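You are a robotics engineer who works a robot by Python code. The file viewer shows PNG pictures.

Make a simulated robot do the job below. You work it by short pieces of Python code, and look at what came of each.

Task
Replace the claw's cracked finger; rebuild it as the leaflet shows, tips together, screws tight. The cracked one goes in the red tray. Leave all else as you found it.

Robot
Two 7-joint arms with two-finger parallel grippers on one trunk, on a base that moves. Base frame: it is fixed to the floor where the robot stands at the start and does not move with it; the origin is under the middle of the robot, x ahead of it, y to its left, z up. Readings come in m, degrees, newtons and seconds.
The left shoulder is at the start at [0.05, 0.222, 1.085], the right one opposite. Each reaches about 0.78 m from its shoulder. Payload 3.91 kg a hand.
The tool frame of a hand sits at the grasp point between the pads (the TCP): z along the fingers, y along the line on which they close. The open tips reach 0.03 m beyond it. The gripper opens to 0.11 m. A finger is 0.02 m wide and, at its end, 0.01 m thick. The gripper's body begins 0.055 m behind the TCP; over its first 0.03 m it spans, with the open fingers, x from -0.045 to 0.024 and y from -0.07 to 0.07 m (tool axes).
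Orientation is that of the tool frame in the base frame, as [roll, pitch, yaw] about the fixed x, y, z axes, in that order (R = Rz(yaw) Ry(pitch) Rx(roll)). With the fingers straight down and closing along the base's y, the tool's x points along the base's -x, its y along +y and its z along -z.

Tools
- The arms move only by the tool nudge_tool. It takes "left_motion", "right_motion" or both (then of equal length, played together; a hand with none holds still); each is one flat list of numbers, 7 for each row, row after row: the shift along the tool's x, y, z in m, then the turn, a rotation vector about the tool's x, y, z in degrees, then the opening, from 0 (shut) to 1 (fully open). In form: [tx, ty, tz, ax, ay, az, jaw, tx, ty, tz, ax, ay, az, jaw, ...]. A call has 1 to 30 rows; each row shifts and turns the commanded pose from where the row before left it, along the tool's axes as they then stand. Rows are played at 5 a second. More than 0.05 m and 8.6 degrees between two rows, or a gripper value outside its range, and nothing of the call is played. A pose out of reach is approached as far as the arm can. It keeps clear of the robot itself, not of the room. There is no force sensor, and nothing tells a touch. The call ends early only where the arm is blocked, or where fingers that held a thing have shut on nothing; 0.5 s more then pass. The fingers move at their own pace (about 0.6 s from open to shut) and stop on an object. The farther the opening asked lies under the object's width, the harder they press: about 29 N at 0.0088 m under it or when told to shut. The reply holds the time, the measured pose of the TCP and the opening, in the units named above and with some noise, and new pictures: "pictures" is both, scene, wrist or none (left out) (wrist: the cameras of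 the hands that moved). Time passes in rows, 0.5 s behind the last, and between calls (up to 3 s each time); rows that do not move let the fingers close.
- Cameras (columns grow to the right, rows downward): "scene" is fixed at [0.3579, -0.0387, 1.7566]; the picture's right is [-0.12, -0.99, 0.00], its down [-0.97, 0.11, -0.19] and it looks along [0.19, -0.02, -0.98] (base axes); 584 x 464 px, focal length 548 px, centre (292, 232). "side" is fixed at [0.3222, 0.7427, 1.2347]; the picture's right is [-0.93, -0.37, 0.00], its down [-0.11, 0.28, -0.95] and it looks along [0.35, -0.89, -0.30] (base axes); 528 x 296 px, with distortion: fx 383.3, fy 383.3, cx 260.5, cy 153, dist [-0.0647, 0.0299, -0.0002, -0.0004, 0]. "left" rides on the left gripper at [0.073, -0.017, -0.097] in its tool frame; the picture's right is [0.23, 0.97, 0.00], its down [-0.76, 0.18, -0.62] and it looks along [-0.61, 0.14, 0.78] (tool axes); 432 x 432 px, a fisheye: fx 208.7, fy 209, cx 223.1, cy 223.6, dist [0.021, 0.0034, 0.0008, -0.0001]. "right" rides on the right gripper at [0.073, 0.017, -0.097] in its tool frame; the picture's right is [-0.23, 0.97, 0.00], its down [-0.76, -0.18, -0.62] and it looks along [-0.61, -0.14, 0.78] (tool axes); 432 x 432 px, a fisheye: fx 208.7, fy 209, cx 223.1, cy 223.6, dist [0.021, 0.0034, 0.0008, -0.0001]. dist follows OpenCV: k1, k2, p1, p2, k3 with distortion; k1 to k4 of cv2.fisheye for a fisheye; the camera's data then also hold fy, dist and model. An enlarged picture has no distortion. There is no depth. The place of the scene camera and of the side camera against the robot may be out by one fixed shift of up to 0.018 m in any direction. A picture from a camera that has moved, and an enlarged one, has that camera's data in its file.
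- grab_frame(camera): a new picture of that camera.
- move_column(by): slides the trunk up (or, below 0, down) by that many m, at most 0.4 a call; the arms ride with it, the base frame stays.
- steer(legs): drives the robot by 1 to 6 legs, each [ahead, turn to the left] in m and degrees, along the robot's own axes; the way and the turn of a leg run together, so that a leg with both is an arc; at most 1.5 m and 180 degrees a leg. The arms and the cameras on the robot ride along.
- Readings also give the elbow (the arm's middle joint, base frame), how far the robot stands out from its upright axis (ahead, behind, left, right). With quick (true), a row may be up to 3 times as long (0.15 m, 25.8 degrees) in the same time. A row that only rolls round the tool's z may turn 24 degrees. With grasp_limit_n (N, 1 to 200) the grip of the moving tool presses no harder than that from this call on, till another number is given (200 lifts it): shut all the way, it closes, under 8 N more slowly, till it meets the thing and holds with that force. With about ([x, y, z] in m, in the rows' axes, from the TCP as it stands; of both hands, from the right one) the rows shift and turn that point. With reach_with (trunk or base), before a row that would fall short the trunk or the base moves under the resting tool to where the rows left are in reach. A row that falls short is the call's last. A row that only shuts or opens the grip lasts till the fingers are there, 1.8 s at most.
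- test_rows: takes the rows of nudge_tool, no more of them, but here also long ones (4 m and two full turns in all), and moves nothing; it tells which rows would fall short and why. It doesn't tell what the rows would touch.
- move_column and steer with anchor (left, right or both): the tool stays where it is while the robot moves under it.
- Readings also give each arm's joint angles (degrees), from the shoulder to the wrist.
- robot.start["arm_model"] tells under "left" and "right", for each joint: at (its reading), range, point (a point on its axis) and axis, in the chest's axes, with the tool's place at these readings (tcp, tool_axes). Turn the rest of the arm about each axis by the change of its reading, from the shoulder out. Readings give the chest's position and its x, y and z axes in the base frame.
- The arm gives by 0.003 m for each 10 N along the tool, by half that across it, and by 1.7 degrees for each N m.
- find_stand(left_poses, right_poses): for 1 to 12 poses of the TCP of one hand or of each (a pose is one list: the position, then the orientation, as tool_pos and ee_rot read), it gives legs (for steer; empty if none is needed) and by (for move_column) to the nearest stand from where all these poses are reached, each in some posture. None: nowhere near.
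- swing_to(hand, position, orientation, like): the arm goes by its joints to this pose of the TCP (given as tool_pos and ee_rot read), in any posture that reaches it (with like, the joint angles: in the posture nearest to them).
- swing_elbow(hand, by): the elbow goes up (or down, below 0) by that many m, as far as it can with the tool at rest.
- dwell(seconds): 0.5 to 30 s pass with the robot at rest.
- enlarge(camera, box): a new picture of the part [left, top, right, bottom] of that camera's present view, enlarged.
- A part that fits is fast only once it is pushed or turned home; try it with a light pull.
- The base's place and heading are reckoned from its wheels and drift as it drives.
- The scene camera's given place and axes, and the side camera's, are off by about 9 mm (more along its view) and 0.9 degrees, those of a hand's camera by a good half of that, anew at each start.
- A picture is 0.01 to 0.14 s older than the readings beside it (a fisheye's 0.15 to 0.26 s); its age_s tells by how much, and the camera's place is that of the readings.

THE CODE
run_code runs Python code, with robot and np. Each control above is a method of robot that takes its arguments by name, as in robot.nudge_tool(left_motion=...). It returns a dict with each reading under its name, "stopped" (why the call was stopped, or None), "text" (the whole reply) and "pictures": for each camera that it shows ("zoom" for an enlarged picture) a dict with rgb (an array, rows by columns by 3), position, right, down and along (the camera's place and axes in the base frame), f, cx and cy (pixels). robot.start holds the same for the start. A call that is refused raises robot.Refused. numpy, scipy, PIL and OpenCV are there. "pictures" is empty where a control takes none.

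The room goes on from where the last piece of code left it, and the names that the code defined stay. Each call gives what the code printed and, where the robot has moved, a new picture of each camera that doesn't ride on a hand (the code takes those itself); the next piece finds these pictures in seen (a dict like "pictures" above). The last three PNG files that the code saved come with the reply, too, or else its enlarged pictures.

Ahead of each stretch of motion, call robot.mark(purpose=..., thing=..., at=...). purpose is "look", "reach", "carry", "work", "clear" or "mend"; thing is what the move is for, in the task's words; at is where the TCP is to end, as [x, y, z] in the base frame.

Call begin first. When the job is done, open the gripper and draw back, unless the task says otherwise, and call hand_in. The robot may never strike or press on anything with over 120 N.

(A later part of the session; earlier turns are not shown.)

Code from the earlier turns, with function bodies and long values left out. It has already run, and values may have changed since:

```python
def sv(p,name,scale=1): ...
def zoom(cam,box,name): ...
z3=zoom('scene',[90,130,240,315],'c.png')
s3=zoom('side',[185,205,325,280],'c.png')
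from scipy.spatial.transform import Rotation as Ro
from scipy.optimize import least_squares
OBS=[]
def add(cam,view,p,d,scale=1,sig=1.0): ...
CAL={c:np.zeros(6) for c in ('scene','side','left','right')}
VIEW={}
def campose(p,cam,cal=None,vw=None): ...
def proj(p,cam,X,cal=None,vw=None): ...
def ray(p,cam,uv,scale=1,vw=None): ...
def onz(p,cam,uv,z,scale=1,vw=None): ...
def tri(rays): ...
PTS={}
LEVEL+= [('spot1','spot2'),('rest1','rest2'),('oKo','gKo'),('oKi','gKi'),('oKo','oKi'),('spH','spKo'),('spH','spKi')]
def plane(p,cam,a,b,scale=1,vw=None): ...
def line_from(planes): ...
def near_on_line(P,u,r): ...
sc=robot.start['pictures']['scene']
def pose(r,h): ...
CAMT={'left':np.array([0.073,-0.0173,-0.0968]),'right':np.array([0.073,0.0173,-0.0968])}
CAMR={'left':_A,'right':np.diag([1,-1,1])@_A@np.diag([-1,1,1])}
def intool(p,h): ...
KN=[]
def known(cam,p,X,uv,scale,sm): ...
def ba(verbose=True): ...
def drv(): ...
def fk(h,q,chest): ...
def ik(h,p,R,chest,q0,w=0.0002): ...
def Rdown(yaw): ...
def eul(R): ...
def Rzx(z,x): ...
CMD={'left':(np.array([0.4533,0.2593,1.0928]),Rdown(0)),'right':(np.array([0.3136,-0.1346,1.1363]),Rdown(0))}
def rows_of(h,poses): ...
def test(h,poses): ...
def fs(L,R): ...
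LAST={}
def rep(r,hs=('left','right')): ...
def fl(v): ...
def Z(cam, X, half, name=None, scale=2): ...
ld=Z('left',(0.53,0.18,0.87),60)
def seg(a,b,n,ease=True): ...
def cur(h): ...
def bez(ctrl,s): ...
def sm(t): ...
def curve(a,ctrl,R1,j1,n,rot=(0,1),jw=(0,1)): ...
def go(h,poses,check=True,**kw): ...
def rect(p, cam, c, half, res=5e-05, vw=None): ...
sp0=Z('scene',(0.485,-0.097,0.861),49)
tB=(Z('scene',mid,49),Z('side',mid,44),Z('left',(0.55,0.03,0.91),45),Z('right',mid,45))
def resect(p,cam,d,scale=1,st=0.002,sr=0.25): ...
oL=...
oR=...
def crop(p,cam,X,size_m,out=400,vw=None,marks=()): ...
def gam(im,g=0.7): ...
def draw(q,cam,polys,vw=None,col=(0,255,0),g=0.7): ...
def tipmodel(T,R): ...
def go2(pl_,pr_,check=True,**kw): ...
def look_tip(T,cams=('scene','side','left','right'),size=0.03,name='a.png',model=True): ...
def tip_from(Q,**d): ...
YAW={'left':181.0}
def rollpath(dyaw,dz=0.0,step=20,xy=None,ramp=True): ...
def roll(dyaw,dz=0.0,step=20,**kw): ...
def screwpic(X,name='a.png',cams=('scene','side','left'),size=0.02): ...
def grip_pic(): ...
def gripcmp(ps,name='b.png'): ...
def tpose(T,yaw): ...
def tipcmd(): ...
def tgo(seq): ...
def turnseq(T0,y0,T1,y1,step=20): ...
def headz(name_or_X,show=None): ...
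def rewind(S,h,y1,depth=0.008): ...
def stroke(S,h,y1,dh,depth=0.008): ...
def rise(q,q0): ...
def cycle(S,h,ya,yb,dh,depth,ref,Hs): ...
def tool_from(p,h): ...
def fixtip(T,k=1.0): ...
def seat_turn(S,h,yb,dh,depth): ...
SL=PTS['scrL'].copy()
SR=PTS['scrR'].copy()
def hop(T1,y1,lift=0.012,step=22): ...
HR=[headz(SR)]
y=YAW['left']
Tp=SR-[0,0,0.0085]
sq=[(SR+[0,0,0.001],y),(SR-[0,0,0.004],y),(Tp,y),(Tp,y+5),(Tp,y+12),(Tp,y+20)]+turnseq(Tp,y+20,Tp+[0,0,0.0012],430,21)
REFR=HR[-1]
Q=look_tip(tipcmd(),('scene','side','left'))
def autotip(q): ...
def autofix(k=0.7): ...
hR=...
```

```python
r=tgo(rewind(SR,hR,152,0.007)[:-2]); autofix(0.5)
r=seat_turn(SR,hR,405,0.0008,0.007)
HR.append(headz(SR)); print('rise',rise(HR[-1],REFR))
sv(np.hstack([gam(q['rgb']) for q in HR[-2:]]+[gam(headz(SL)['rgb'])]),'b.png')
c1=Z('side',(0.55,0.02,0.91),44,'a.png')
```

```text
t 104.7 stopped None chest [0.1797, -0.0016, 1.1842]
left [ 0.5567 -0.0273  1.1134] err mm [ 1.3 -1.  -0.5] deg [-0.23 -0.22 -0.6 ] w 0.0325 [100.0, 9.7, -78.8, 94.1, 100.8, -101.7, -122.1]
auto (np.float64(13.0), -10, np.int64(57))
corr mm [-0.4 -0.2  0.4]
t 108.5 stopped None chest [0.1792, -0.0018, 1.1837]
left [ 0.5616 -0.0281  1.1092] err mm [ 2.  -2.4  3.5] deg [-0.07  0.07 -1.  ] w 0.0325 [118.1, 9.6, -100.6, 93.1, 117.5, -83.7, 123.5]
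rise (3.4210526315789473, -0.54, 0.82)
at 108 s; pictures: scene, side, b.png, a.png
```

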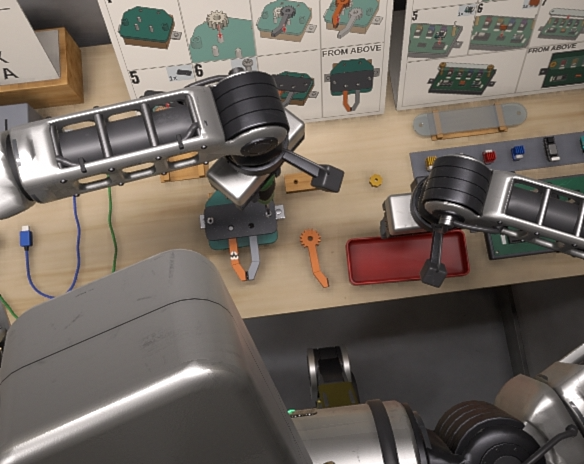

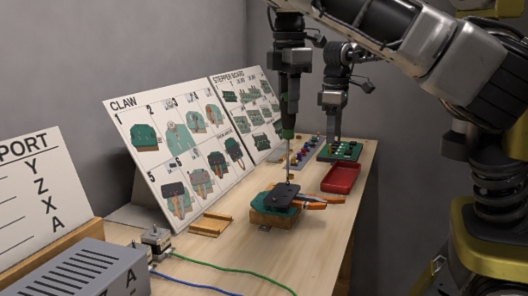

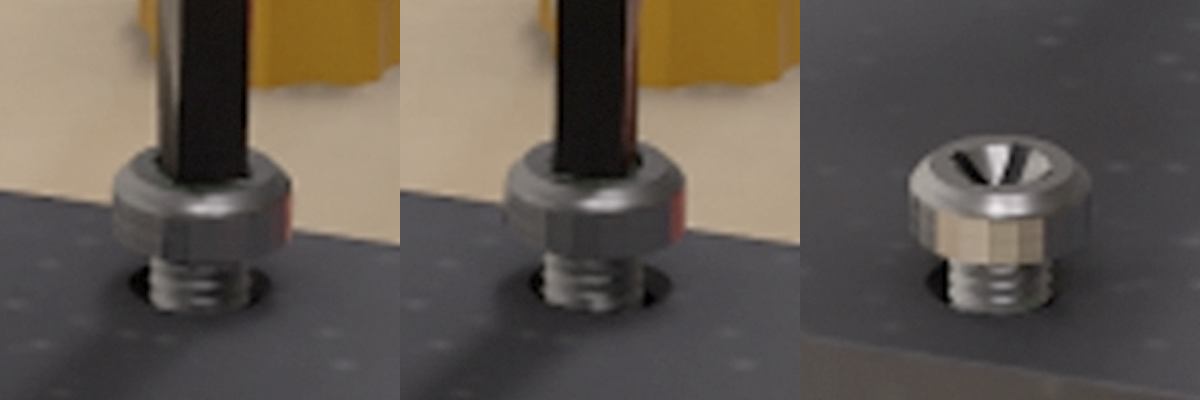

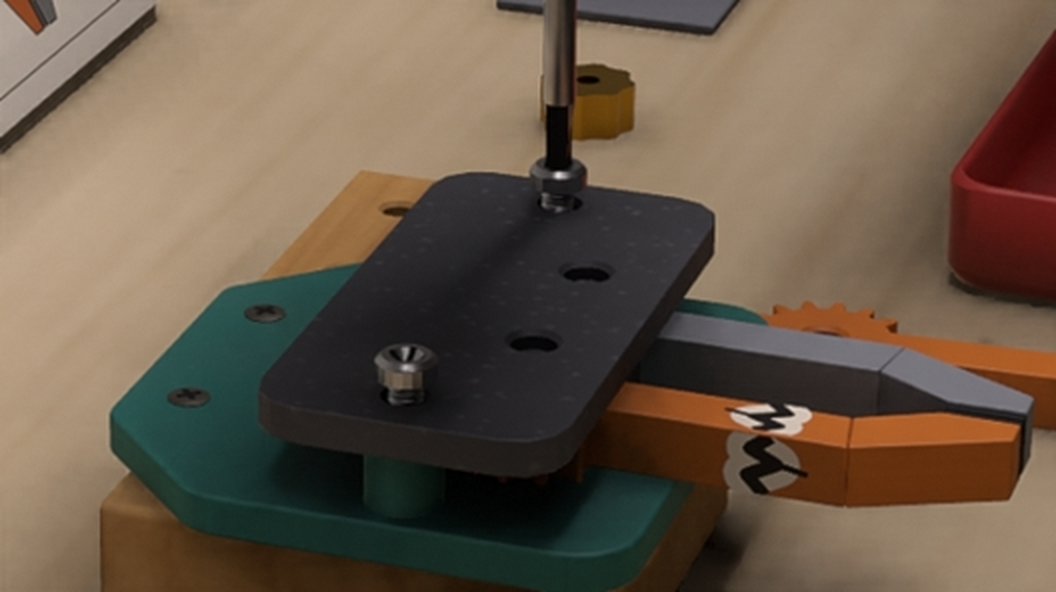

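```python
p,R,j=cur('left'); park=np.array([0.585,0.32,1.16])
pl_=[(p+[0,0,0.005],R,j),(p+[0,0,0.012],R,j),(p+[0,0,0.02],R,j)]
pl_+=curve(pl_[-1],[p+[0,0.0,0.055],park],Rdown(420),0.0,15); pl_+=[pl_[-1]]*6
hov=np.array([0.5553,0.019,0.948])
pr_=[cur('right')]*6+curve(cur('right'),[np.array([0.555,0.019,1.0]),hov],Rdown(-89),0.66,18)
robot.mark(purpose='reach',thing='cover',at=fl(hov))
r=go2(pl_,pr_); YAW['left']=420
def fingers(h,w=None,p=None,R=None):
    if p is None: p,R=CMD[h]
    if w is None: w=LAST[h+'_gripper_width']
    return [[p+R@np.array([x,s*w/2,z]) for x,z in ((0.01,0),(0.01,0.03),(-0.01,0.03),(-0.01,0))] for s in (1,-1)]
def view(X,size,cams,polys=(),name='a.png',out=600,g=0.7):
    ims=[];Q={}
    for c in cams:
        p=robot.grab_frame(camera=c)['pictures'][c]; d=np.linalg.norm(np.array(X)-p['position']); H_,W_=p['rgb'].shape[:2]
        hf=min(size/2/d*p['f']*W_/H_*1.1,W_/2-1)
        Q[c]=crop(Z(c,X,hf),c,X,size,out); ims.append(draw(Q[c],c,polys,g=g))
    if name: sv(np.hstack(ims),name)
    return Q
Q=view(np.array([0.555,0.019,0.915]),0.13,('scene','side','right'),fingers('right'))
```

```text
t 113.5 stopped None chest [0.1796, -0.0016, 1.1843]
left [0.5896 0.318  1.1594] err mm [ 4.6 -2.  -0.6] deg [-0.01 -0.22 -0.6 ] w 0.0322 [126.1, 61.7, -105.1, 99.5, 109.3, -103.7, 97.2]
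right [0.5567 0.0194 0.9473] err mm [ 1.4  0.4 -0.7] deg [0.1 0.1 0. ] w 0.073 [90.1, 11.8, -99.1, 99.0, -91.3, 80.9, -3.8]
at 114 s; pictures: scene, side, a.png
```

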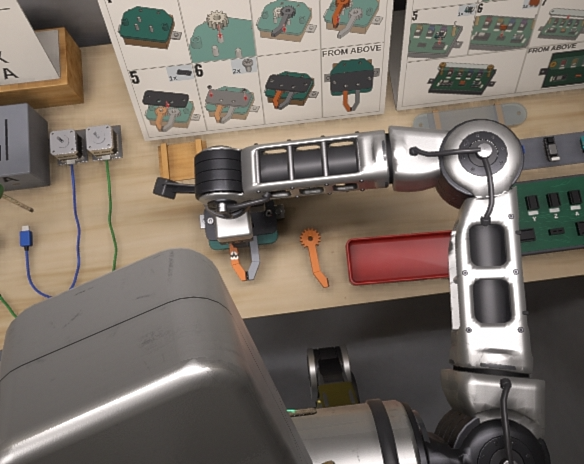

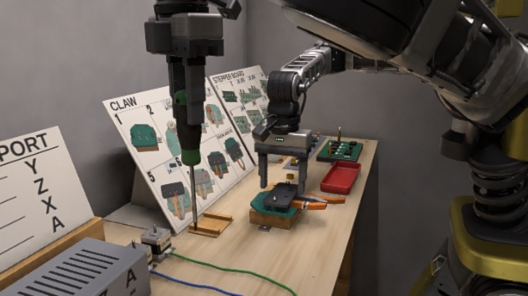

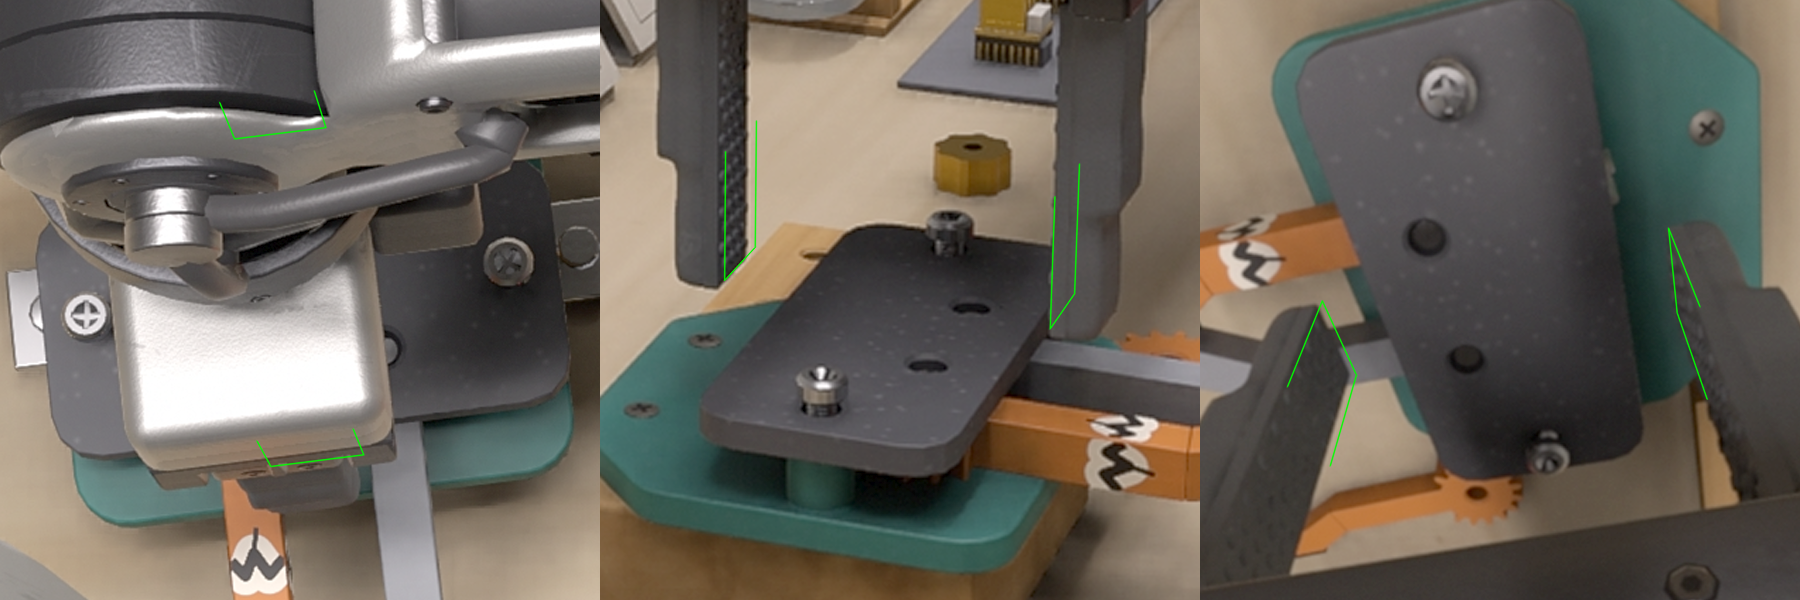

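```python
rc=Z('right',np.array([0.56,0.02,0.905]),75,'a.png')
for n in ['holeL','holeR','psL','psR','oKo','oKi','gKi','gKo','spH','boltL']: print(n,proj(rc,'right',PTS[n])*2)
Q=view(np.array([0.555,0.019,0.915]),0.10,('side',),fingers('right'),'b.png',1000)
```

```text
holeL [296.8672 409.3891]
holeR [355.4698 592.1782]
psL [712.8562 242.9965]
psR [726.0663 476.0304]
oKo [-66.7808 433.2624]
oKi [-19.9097 495.5618]
gKi [ 38.3871 600.6348]
gKo [ 59.2946 652.0899]
spH [369.5644 792.3786]
boltL [428.3876 -43.1192]
at 114 s; pictures: a.png, b.png
```

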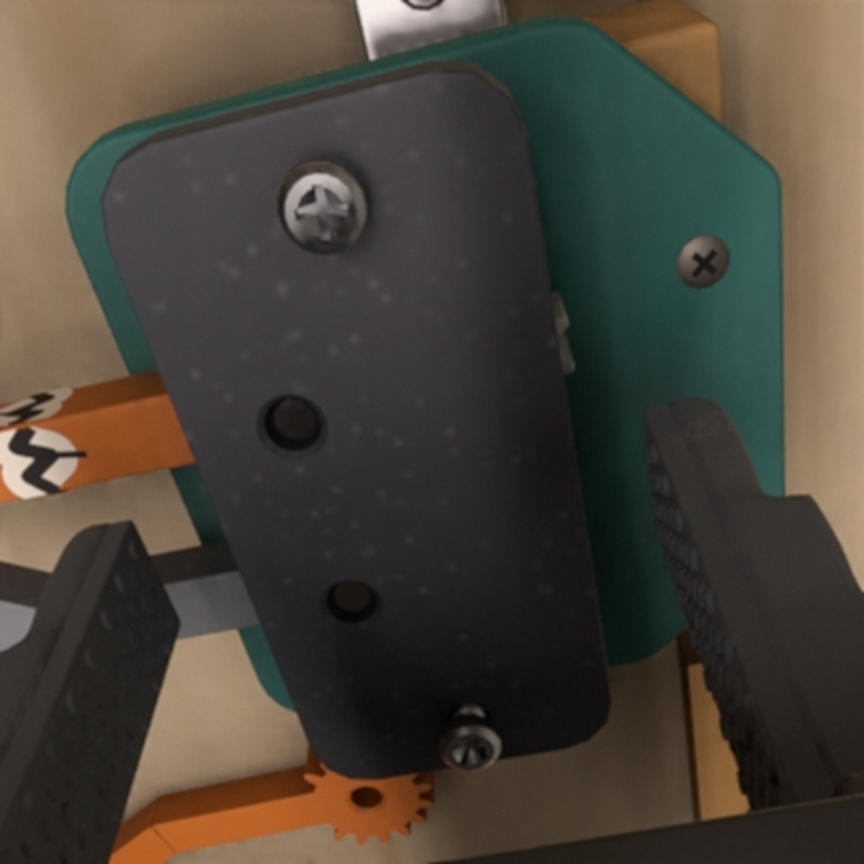

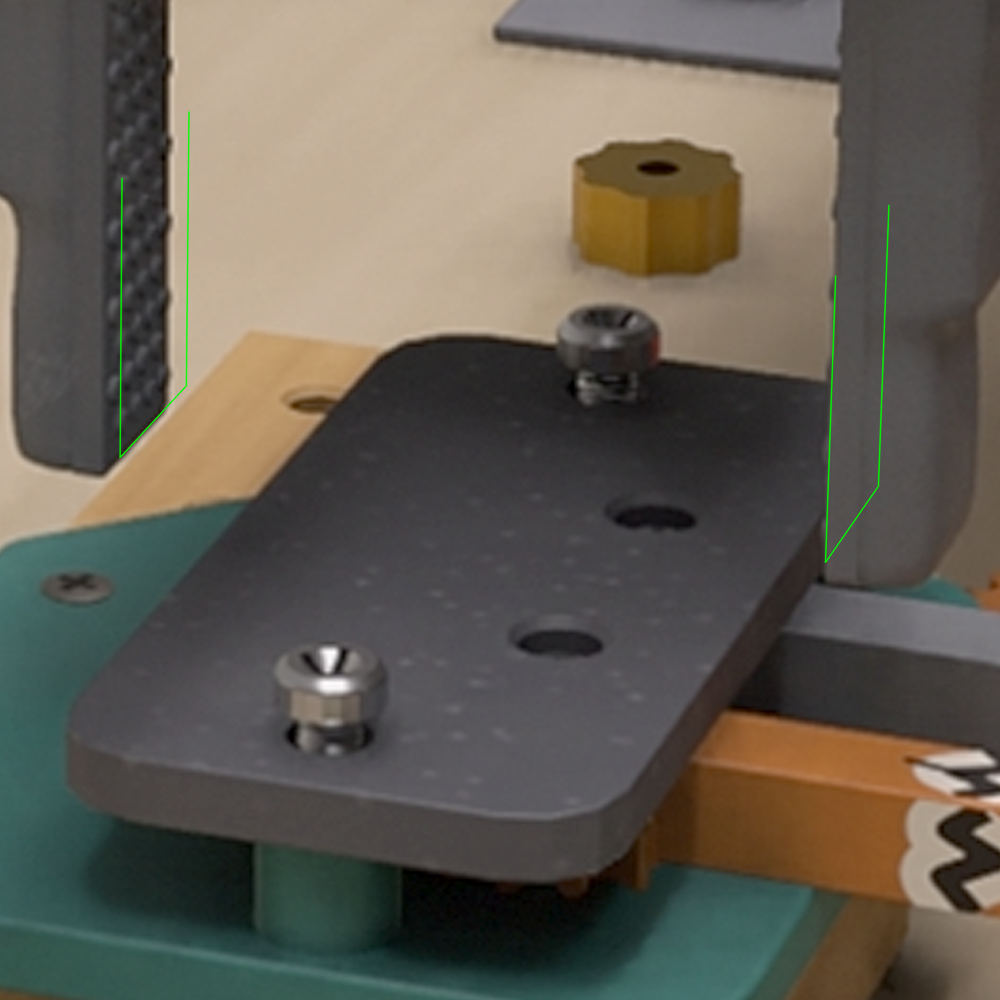

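```python
def toolpose(h,handobs,fixobs,verbose=True):
    # handobs: (pic, X, uv); fixobs: (pic, cam, point in tool, uv)
    p0,R0=CMD[h]
    def un(x): return p0+x[:3],Ro.from_rotvec(x[3:]).as_matrix()@R0
    def f(x):
        p,R=un(x); r=[x[:3]/0.004,x[3:]/np.radians(0.25)]
        for q,X,uv in handobs:
            Xt=R.T@(np.array(X)-p); r.append((proj(intool(q,h),h,Xt)-uv)*np.linalg.norm(Xt-CAMT[h])/q['f']/0.0004)
        for q,c,Xt,uv in fixobs:
            X=p+R@np.array(Xt); r.append((proj(q,c,X)-uv)*np.linalg.norm(X-q['position'])/q['f']/0.0004)
        return np.concatenate(r)
    s=least_squares(f,np.zeros(6),x_scale=1e-3)
    if verbose: print('d mm',np.round(s.x[:3]*1000,2),'deg',np.round(np.degrees(s.x[3:]),2),np.round(s.fun[6:],1))
    return un(s.x)
orc=dict(holeL=(293,424),holeR=(353,601),psL=(704,262),spH=(367,797),spKo=(154,827),spKi=(177,850))
ho=[(rc,PTS[n],np.array(v)/2) for n,v in orc.items()]
fo=[(Q['side'],'side',(0.01,0.037,0.03),(106,474)),(Q['side'],'side',(-0.01,0.037,0.03),(168,405)),(Q['side'],'side',(0.01,-0.037,0.03),(825,580))]
pt,Rt=toolpose('right',ho,fo); toolpose('right',ho,[])
for q in [(0.01,0.037,0.03),(0.01,-0.037,0.03),(-0.01,-0.037,0.03)]: print(proj(intool(rc,'right'),'right',np.array(q))*2)
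```

```text
d mm [ 0.36  2.39 -0.69] deg [-0.33  0.21  0.12] [-0.3  0.7 -0.6  1.9  1.8 -1.4  0.2  0.6 -1.1 -1.4  0.5  1.8 -0.2 -0.3  0.9 -1.3 -0.8 -0.8]
d mm [0.4  3.   1.52] deg [ 0.02 -0.01  0.17] [ 0.4  0.2 -0.4  0.7 -0.3 -0.7 -0.1  0.1 -0.6 -1.7  0.9  1.5]
[645.0839 407.9036]
[129.4838 517.6378]
[180.7084 626.3097]
at 114 s; pictures: none, as the robot has not moved
```

```python
KV=[]
def knownv(cam,q,h,view,hp,Xt,uv,sm_=0.0004):
    q={k:v for k,v in q.items() if k!='rgb'}; hp={k:v for k,v in hp.items() if k!='rgb'}
    d=np.linalg.norm(CMD[h][0]-q['position']); KV.append((cam,q,(h,view),hp,CAMR[h].T@(np.array(Xt)-CAMT[h]),np.array(uv,float),sm_*q['f']/d))
add('left',3,tB[2],oL,2,1.0); add('right',3,tB[3],oR,2,0.8); add('right',4,rc,orc,2,0.7)
for q,c,Xt,uv in fo: knownv(c,q,'right',4,rc,Xt,uv)
known('right',intool(rc,'right'),(0.01,0.037,0.03),(645,408),2,0.0004)
known('right',intool(rc,'right'),(0,-0.037,0.03),(157,577),2,0.0004)
def ba(show=()):
    names=sorted({o[3] for o in OBS}); names=[n for n in names if len({(o[0],o[1]) for o in OBS if o[3]==n})>1]
    ob=[o for o in OBS if o[3] in names]
    vp={(o[0],o[1]):o[2] for o in ob if o[0] in('left','right')}; views=sorted(vp)
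    cams=list(CAL)
    X0=[PTS[n] if n in PTS else tri([ray(o[2],o[0],o[4]) for o in ob if o[3]==n])[0] for n in names]
    x0=np.concatenate([np.concatenate([CAL[c] for c in cams]),np.concatenate([VIEW.get(v,np.zeros(6)) for v in views]),np.concatenate(X0),np.zeros(6)])
    def un(x):
        cal={c:x[6*i:6*i+6] for i,c in enumerate(cams)}
        vw={v:x[24+6*i:30+6*i] for i,v in enumerate(views)}
        P={n:x[24+6*len(views)+3*i:27+6*len(views)+3*i] for i,n in enumerate(names)}
        return cal,vw,P
    def res(x):
        cal,vw,P=un(x); r=[x[-6:-3]/np.array([0.003,0.003,0.001]),x[-3:]/np.radians([0.05,0.05,0.2])]
        for c,v,p,n,uv,s in ob: r.append((proj(p,c,P[n],cal[c],vw.get((c,v)))-uv)/s)
        for c,p,X,uv,s in KN: r.append((proj(p,c,X,cal[c])-uv)/s)
        for c,q,v,hp,Xc,uv,s in KV:
            t,R=campose(hp,v[0],np.zeros(6),vw[v]); r.append((proj(q,c,t+R@Xc,cal[c])-uv)/s)
        for c in cams:
            st,sr=(0.008,0.6) if c in('scene','side') else (0.003,0.4)
            r.append(cal[c][:3]/st/np.array([1,1,1.5])); r.append(cal[c][3:]/np.radians(sr))
        for v in views:
            p=vp[v]; R=np.array([p['right'],p['down'],p['along']]).T; k=1.0*(v[1]>=3)
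            r.append((R@vw[v][:3]-k*x[-6:-3])/0.0008); r.append((R@vw[v][3:]-k*x[-3:])/np.radians(0.1))
        for a,b in LEVEL:
            if a in P and b in P: r.append([(P[a][2]-P[b][2])/0.0001])
        return np.concatenate(r)
    s=least_squares(res,x0,x_scale=0.001,loss='soft_l1',f_scale=2,max_nfev=12)
    cal,vw,P=un(s.x); old=dict(PTS); CAL.update(cal); VIEW.update(vw); PTS.update(P)
    for c in cams: print(c,cal[c][:3]*1000,np.degrees(cal[c][3:]))
    print('base',x0[-6:],s.x[-6:-3]*1000,np.degrees(s.x[-3:]),'cost',s.cost,len(s.fun)-len(x0))
    for n in show: print(n,P[n],np.round((P[n]-old.get(n,P[n]))*1000,1),[ (o[0][:2],round(float(np.linalg.norm(proj(o[2],o[0],P[n],None,vw.get((o[0],o[1])))-o[4])),1)) for o in ob if o[3]==n])
ba(['scrL','scrR','holeL','holeR','psL','spH','spKo','oKo','rest1','spot1'])
pt,Rt=toolpose('right',ho,fo); toolpose('right',ho,[]);
```

```text
scene [-2.5064 -1.9613  2.7771] [ 0.1371  0.2548 -0.2704]
side [-0.2588 -6.3645 -2.1783] [-0.3823  0.3906  0.0814]
left [ 2.7353 -2.6068 -5.4205] [-0.2053  0.9084  0.3889]
right [ 3.0953 -0.3596 -5.9571] [-0.1777  0.4073  0.1595]
base [0. 0. 0. 0. 0. 0.] [ 0.4201  1.699  -0.6102] [-0.0167  0.0163  0.0291] cost 63.594482127952 270
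scrL [0.5564 0.065  0.9129] [-0.2  0.   0.6] [('sc', 0.5), ('si', 0.2), ('le', 0.7), ('le', 0.4), ('le', 0.7), ('le', 0.7), ('ri', 0.5)]
scrR [ 0.5579 -0.0265  0.9129] [-0.4  0.2  0.6] [('sc', 0.1), ('le', 0.8), ('ri', 0.4), ('le', 0.5), ('le', 1.7), ('ri', 0.2), ('le', 0.4)]
holeL [0.5431 0.0354 0.9089] [-0.2  0.   0.4] [('sc', 1.0), ('si', 0.8), ('le', 0.3), ('le', 1.2), ('le', 0.5), ('le', 0.3), ('ri', 0.6), ('ri', 0.3)]
holeR [0.5435 0.0027 0.9089] [-0.1  0.2  0.4] [('sc', 0.7), ('si', 0.8), ('le', 0.3), ('ri', 0.4), ('le', 0.4), ('le', 0.6), ('ri', 0.5), ('le', 0.3), ('ri', 0.3), ('ri', 1.0)]
psL [0.6065 0.0397 0.8901] [-0.5 -0.1  0.9] [('sc', 0.3), ('si', 0.8), ('le', 0.2), ('le', 0.7), ('le', 0.7), ('ri', 0.3), ('ri', 0.7)]
spH [ 0.5214 -0.0898  0.8614] [-0.2  0.1  0.3] [('sc', 0.5), ('le', 0.3), ('ri', 0.3), ('le', 0.5), ('le', 0.4), ('ri', 0.2), ('le', 0.4), ('ri', 0.3)]
spKo [ 0.4638 -0.0878  0.8614] [-0.1  0.1  0.3] [('sc', 0.8), ('si', 1.5), ('le', 1.1), ('ri', 1.3), ('le', 0.9), ('ri', 0.5), ('ri', 1.1)]
oKo [0.4853 0.04   0.9011] [-0.1  0.1  0.6] [('sc', 0.9), ('le', 0.3), ('le', 0.0), ('le', 1.1), ('ri', 0.4)]
rest1 [0.6475 0.1519 0.8528] [ 0.  -0.2  0.8] [('sc', 1.2), ('si', 1.1), ('le', 1.3), ('le', 1.0), ('le', 1.2), ('ri', 0.6)]
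spot1 [ 0.4961 -0.125   0.8499] [-0.2  0.1  0.2] [('sc', 1.1), ('le', 0.3), ('ri', 0.3), ('le', 0.4), ('ri', 0.2)]
d mm [ 0.05  2.21 -0.34] deg [-0.08  0.01  0.2 ] [ 0.4  0.2 -0.3  1.   0.8 -1.2  0.1  0.2 -0.8 -1.6  0.7  1.6 -0.6  0.2  0.4 -0.7 -0.8 -0.3]
d mm [0.22 2.52 0.51] deg [ 0.03 -0.03  0.19] [ 0.4  0.2 -0.4  0.7 -0.3 -0.7 -0.   0.1 -0.6 -1.7  0.9  1.5]
at 114 s; pictures: none, as the robot has not moved
```

```python
CMD['right']=(pt.copy(),CMD['right'][1])
SL=PTS['scrL'].copy(); SR=PTS['scrR'].copy()
gc=np.array([0.555,0.0192,0.9322])
robot.mark(purpose='reach',thing='cover',at=fl(gc))
r=go('right',curve(cur('right'),[gc+[0,0,0.008],gc],Rdown(-89.2),0.58,5))
Q=view(np.array([0.555,0.019,0.908]),0.10,('side','right'),fingers('right'),'b.png',800)
```

```text
t 114.8 stopped None chest [0.1796, -0.0015, 1.1843]
right [0.5552 0.0166 0.9324] err mm [ 0.2 -2.6  0.2] deg [0.2 0.1 0.5] w 0.0639 [88.7, 12.1, -100.3, 99.0, -92.9, 79.7, -3.8]
at 115 s; pictures: scene, side, b.png
```

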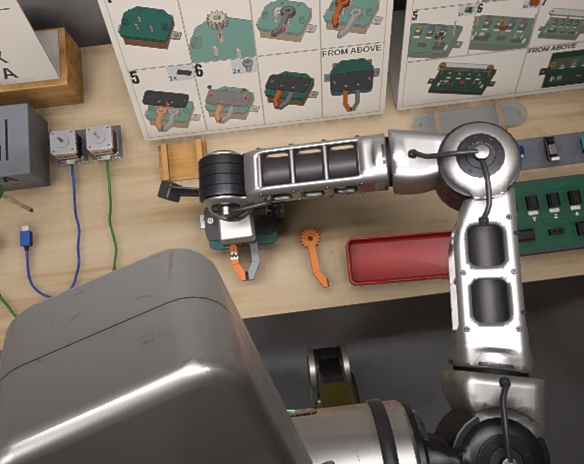

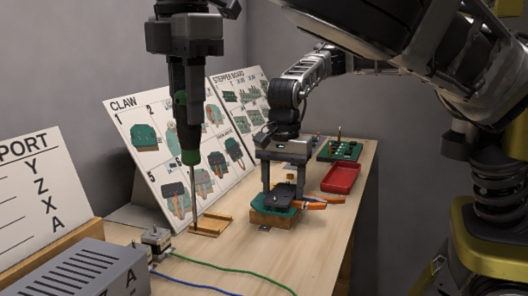

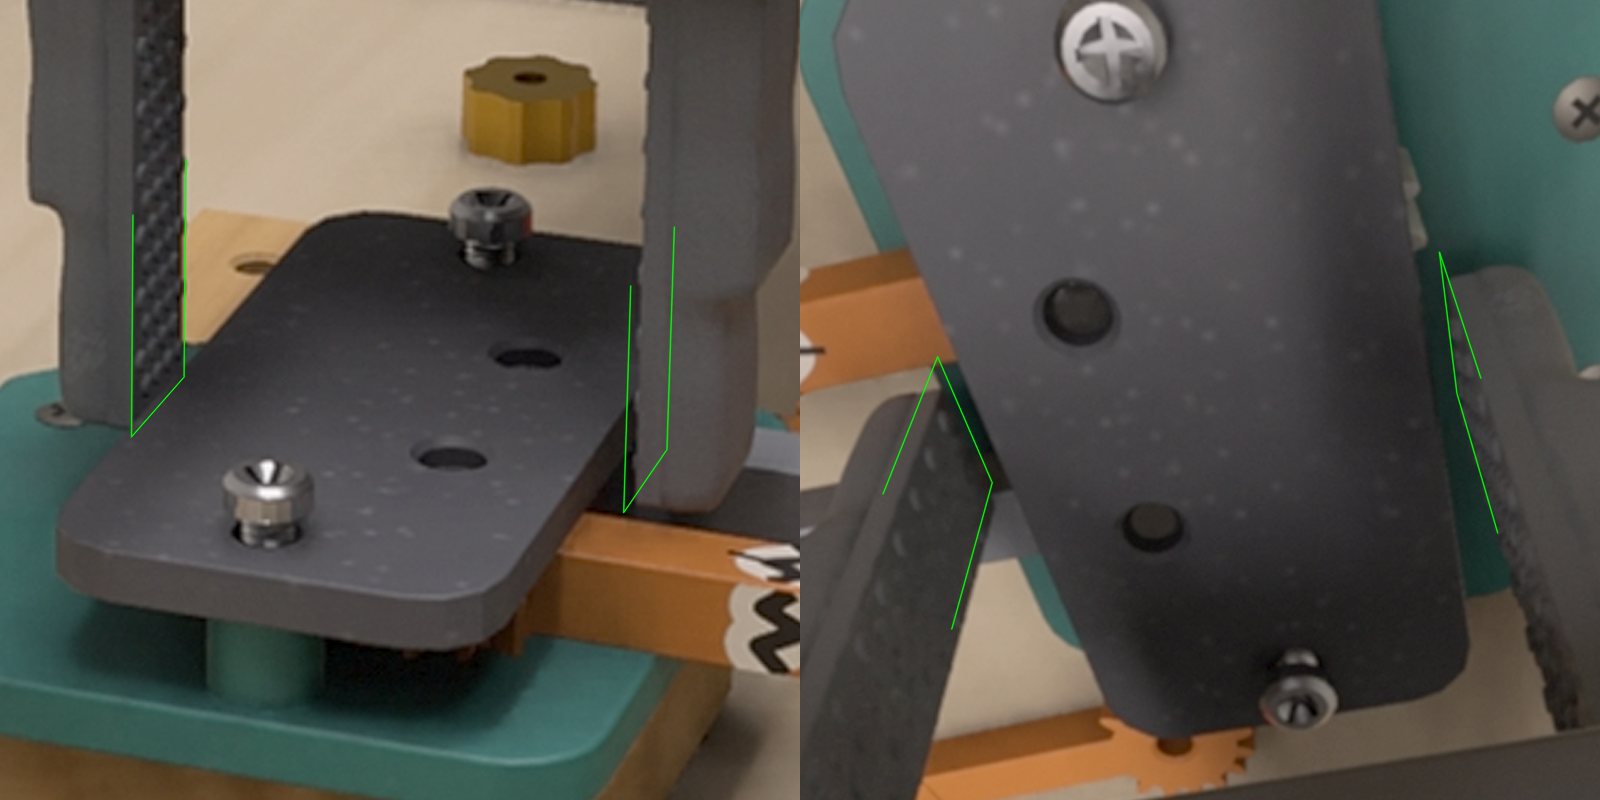

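```python
p,R,j=cur('right')
r=go('right',[(p,R,0.5),(p,R,0.40),(p,R,0.40)],check=False)
COV0=(p.copy(),R.copy()); rc_seat=Z('right',np.array([0.56,0.02,0.905]),75); sd_seat=Z('side',(0.55,0.02,0.91),44)
robot.mark(purpose='carry',thing='cover',at=[0.681,0.11,0.893])
r=go('right',seg(cur('right'),(p+[0,0,0.011],R,0.40),5))
Q=view(np.array([0.555,0.019,0.912]),0.12,('side','right'),(),'b.png',800)
```

```text
t 116.0 stopped None chest [0.1796, -0.0016, 1.1843]
right [0.5553 0.0166 0.9323] err mm [ 0.3 -2.6  0.1] deg [0.2 0.1 0.5] w 0.0554 [88.7, 12.1, -100.3, 98.9, -92.9, 79.7, -3.9]
t 117.3 stopped None chest [0.1796, -0.0016, 1.1843]
right [0.5554 0.016  0.944 ] err mm [ 0.4 -3.2  0.8] deg [0.2 0.  0.5] w 0.0554 [89.7, 12.4, -99.3, 99.5, -91.8, 80.7, -3.9]
at 117 s; pictures: scene, side, b.png
```

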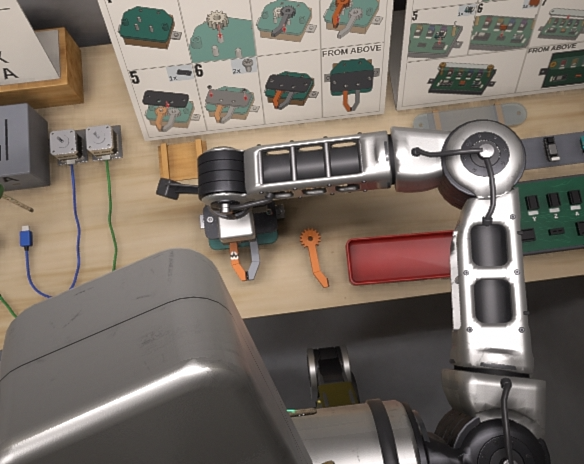

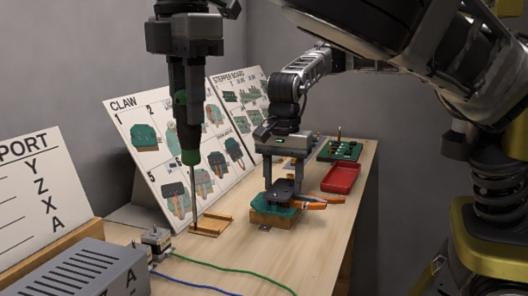

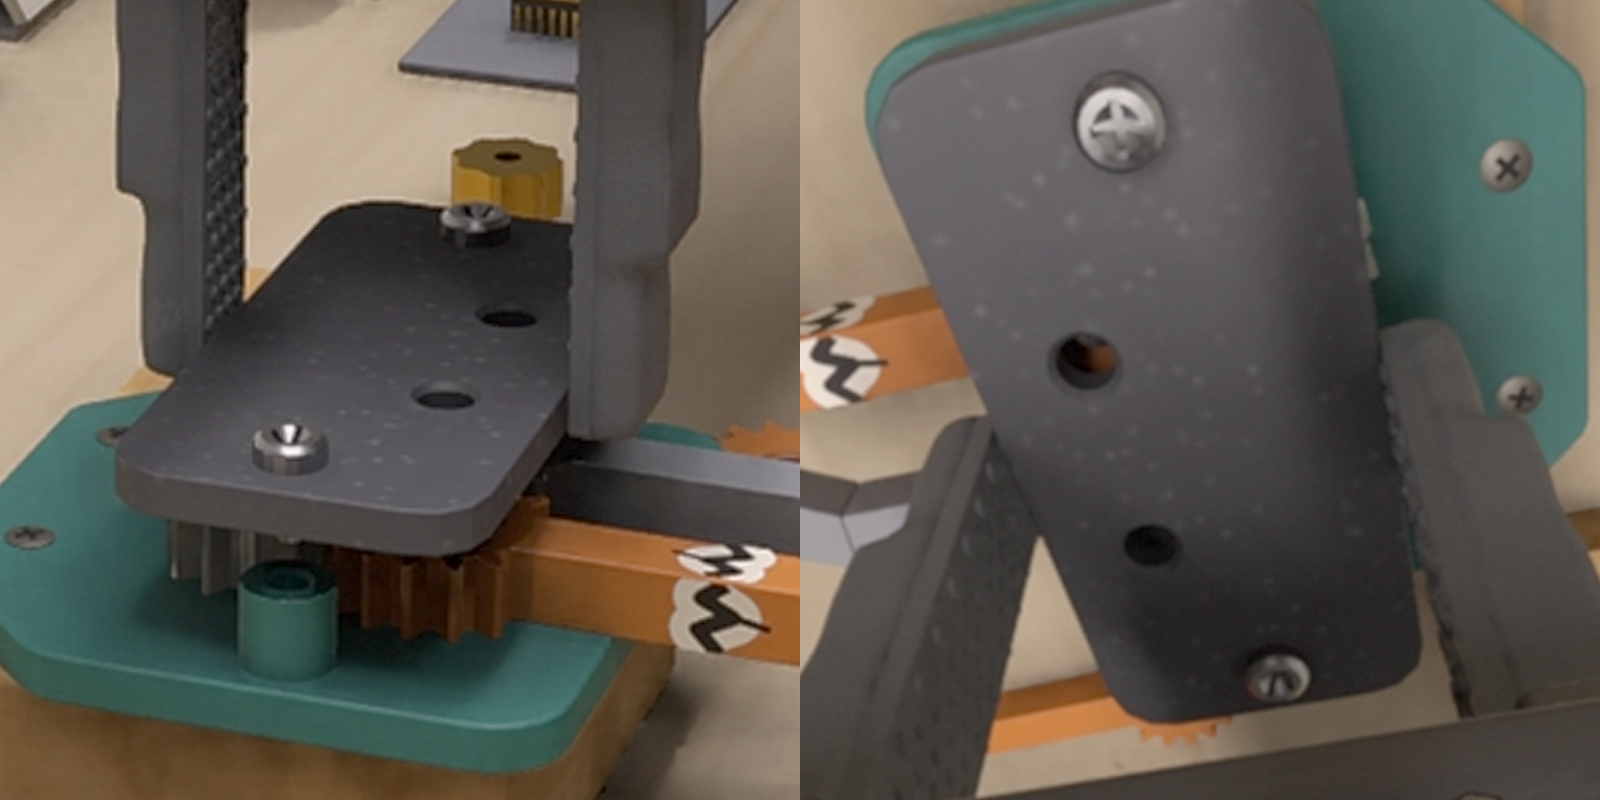

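```python
print(tri([ray(z3,'scene',(288,125)),ray(s3,'side',(250,206),2),ray(ld,'left',(609,234),2,VIEW[('left',2)])]))
pr0=np.array([0.6815,0.110,0.8965]); p,R,j=cur('right')
r=go('right',curve(cur('right'),[p+[0,0,0.03],pr0+[0,0,0.085],pr0+[0,0,0.045],pr0],R,j,14))
Q=view(np.array([0.68,0.11,0.868]),0.12,('side','right'),(),'b.png',800)
```

```text
(array([0.6479, 0.1449, 0.8629]), [0.00044502790787467807, 0.0005129029567670829, 0.0006508697037933314])
t 120.6 stopped None chest [0.1796, -0.0015, 1.1843]
right [0.6825 0.1089 0.8954] err mm [ 1.  -1.1 -1.1] deg [0.2 0.1 0.5] w 0.0554 [81.0, -18.7, -99.2, 34.5, -89.6, 79.4, -37.3]
at 121 s; pictures: scene, side, b.png
```

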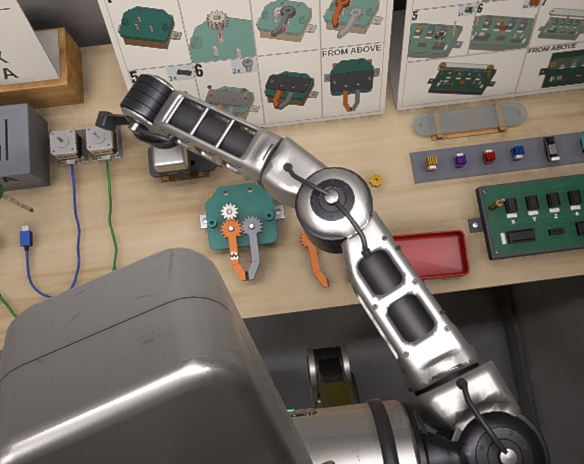

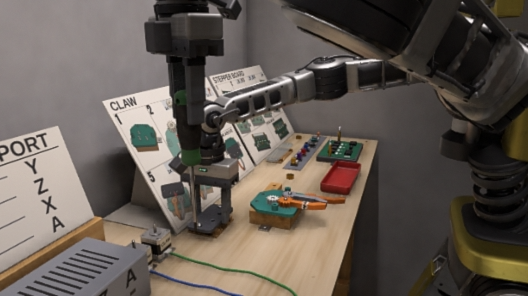

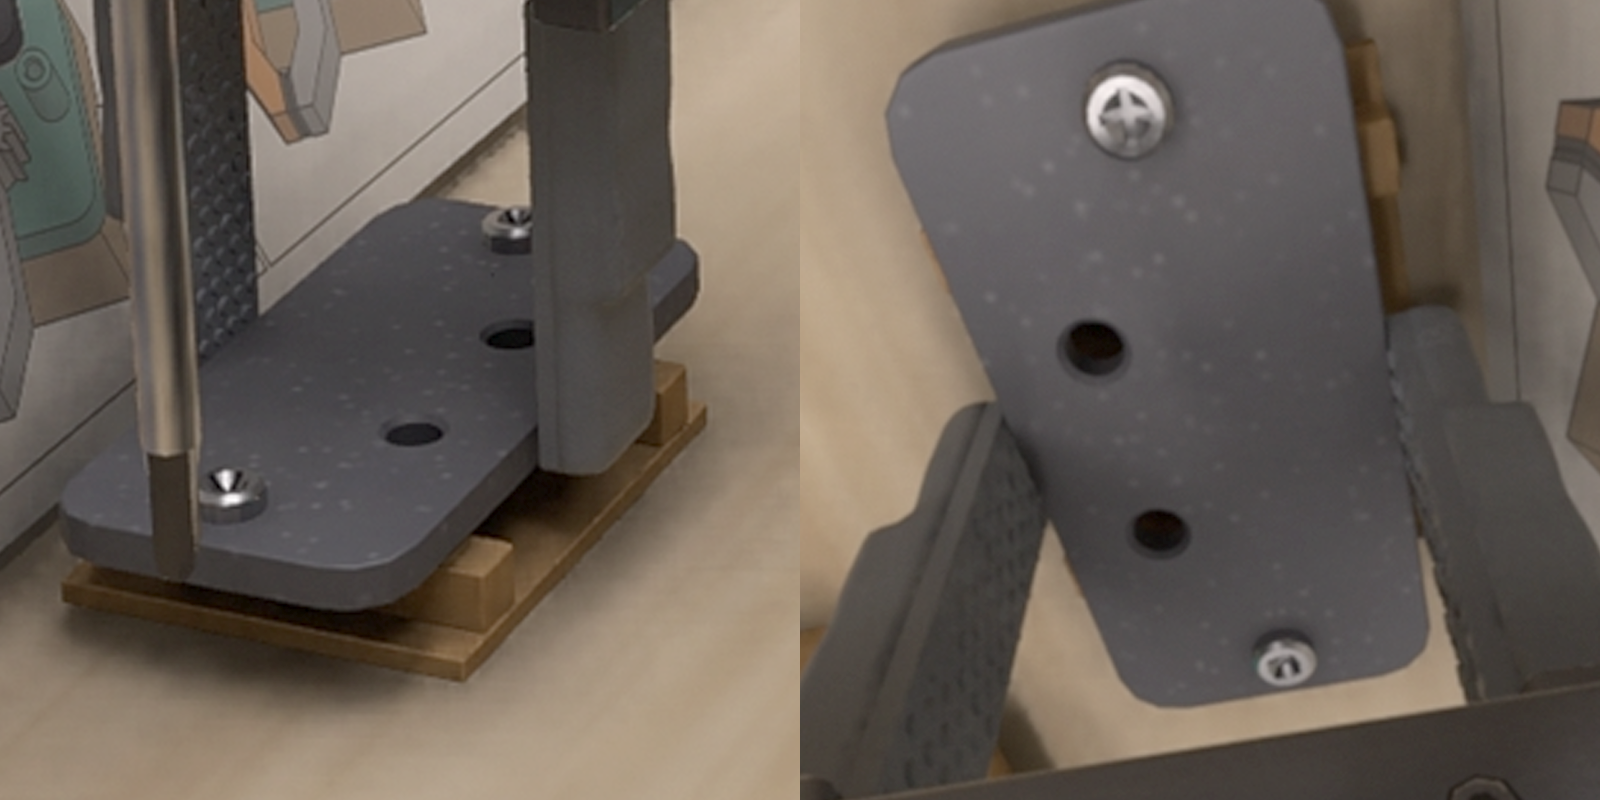

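```python
p,R,j=cur('right'); pd=np.array([p[0],p[1],0.8922])
r=go('right',seg(cur('right'),(pd,R,j),3)+[(pd,R,j)])
robot.mark(purpose='clear',thing='cover',at=fl(pd+[0,0,0.03]))
r=go('right',[(pd,R,0.58)],check=False); COVREST=(pd.copy(),R.copy())
op_sc=Z('scene',(0.525,0.019,0.90),62); op_sd=Z('side',(0.53,0.02,0.90),46,'b.png')
op_g=Z('scene',(0.55,0.019,0.90),40); op_t=Z('scene',(0.485,0.019,0.90),40)
sv(rect(op_sc,'scene',np.array((0.525,0.019,0.9011)),(0.07,0.06),0.000125),'a.png')
sv(rect(sp0,'scene',np.array((0.49,-0.1,0.8614)),(0.06,0.04),0.000125),'c.png')
```

```text
t 121.6 stopped None chest [0.1793, -0.0016, 1.1844]
right [0.6826 0.1078 0.8935] err mm [ 1.1 -2.2  1.3] deg [ 0.  -0.1  0.4] w 0.0554 [80.7, -18.5, -99.4, 34.7, -89.8, 79.0, -37.2]
t 122.4 stopped None chest [0.1796, -0.0015, 1.1843]
right [0.6816 0.1079 0.8923] err mm [ 0.1 -2.1  0.1] deg [ 0.  -0.1  0.4] w 0.0636 [80.6, -18.4, -99.5, 35.2, -89.9, 78.9, -36.9]
at 122 s; pictures: scene, side, b.png, a.png, c.png
```

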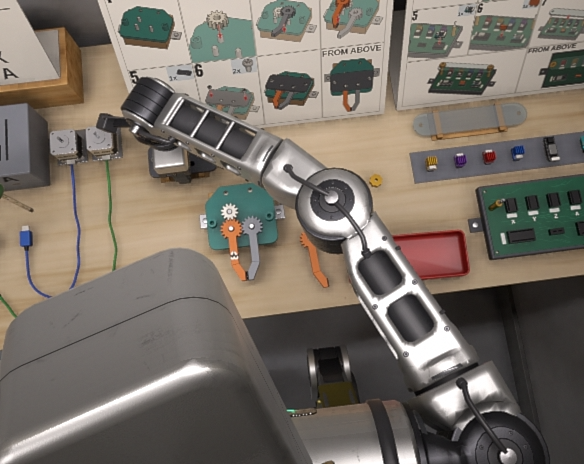

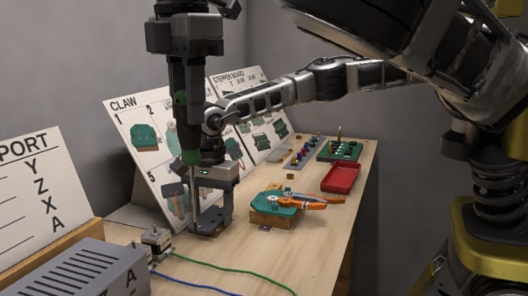

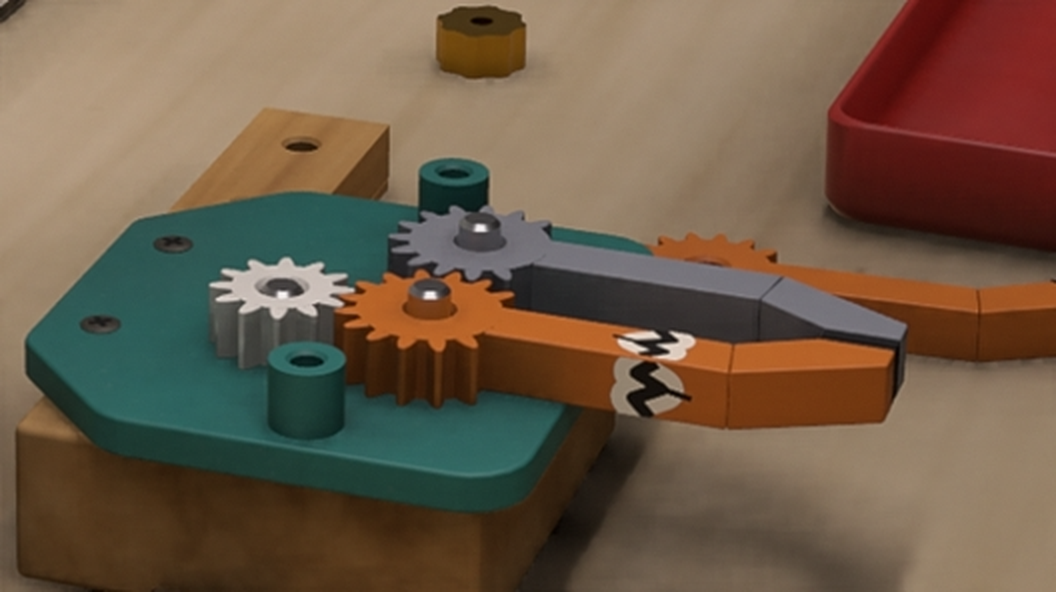

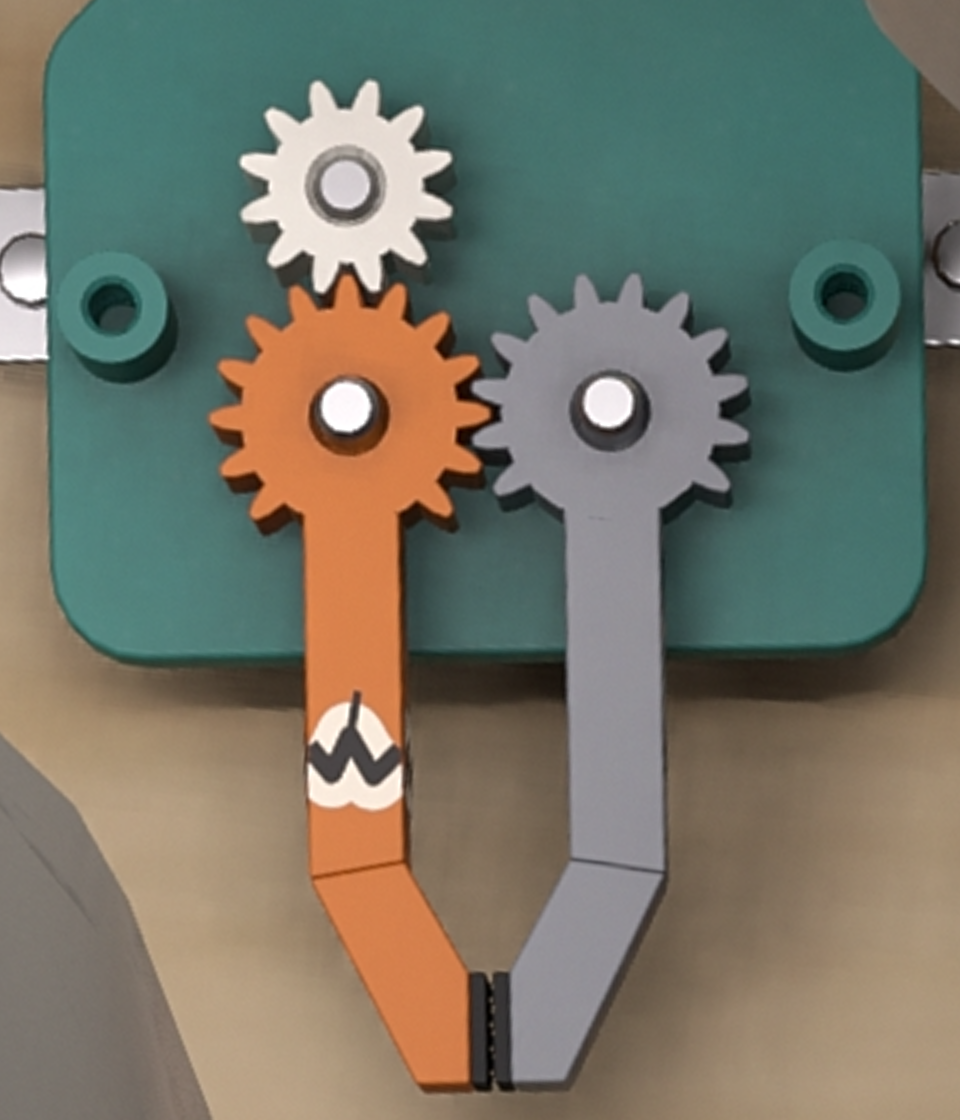

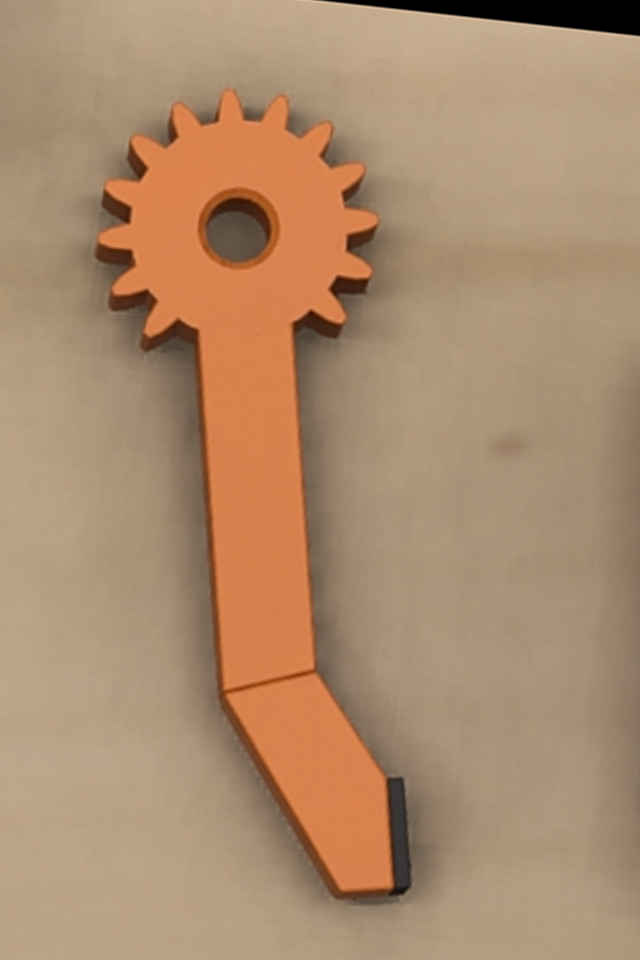

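```python
HUB=np.array([0.5431,0.0354,0.9011]); HUBS=np.array([0.5214,-0.0898,0.8614])
def fgrasp(hub,yaw): 
    a=np.radians(yaw); return hub-0.033*np.array([np.cos(a),np.sin(a),0])+[0,0,0.021]
gf=fgrasp(HUB,1.1); hov=gf+[0,0,0.016]; p,R,j=cur('right')
path=curve(cur('right'),[p+[0,0,0.05],p+[0,0,0.11],hov+[0,0,0.05],hov],Rdown(-179.3),0.2,21,rot=(0.17,1),jw=(0.3,0.8))
print(np.array([np.append(q[0],q[2]) for q in path])[:12])
robot.mark(purpose='reach',thing='cracked finger',at=fl(gf))
r=go('right',path)
Q=view(np.array([0.525,0.03,0.905]),0.10,('side','right'),fingers('right'),'b.png',800)
for uv in [(692,481),(927,459),(940,547),(703,571)]: print(onz(sc,'scene',uv,0.872,2))
```

```text
[[0.6815 0.11   0.8933 0.58  ]
 [0.6815 0.11   0.8967 0.58  ]
 [0.6814 0.11   0.9022 0.58  ]
 [0.6811 0.1098 0.9098 0.58  ]
 [0.68   0.1094 0.9192 0.58  ]
 [0.6776 0.1083 0.9299 0.58  ]
 [0.6728 0.1062 0.9412 0.5758]
 [0.6648 0.1027 0.9522 0.5559]
 [0.653  0.0975 0.962  0.5213]
 [0.6372 0.0905 0.9699 0.475 ]
 [0.618  0.0821 0.975  0.4211]
 [0.5967 0.0728 0.9771 0.3645]]
t 127.0 stopped None chest [0.1769, -0.0011, 1.1845]
right [0.5096 0.0321 0.9377] err mm [-0.5 -2.7 -0.4] deg [ 0.1 -0.1  0.1] w 0.0221 [90.6, 9.2, -101.2, 106.0, -92.5, 79.0, 96.2]
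[ 0.5096 -0.1468  0.872 ]
[ 0.5064 -0.3413  0.872 ]
[ 0.4335 -0.3393  0.872 ]
[ 0.4356 -0.146   0.872 ]
at 127 s; pictures: scene, side, b.png
```

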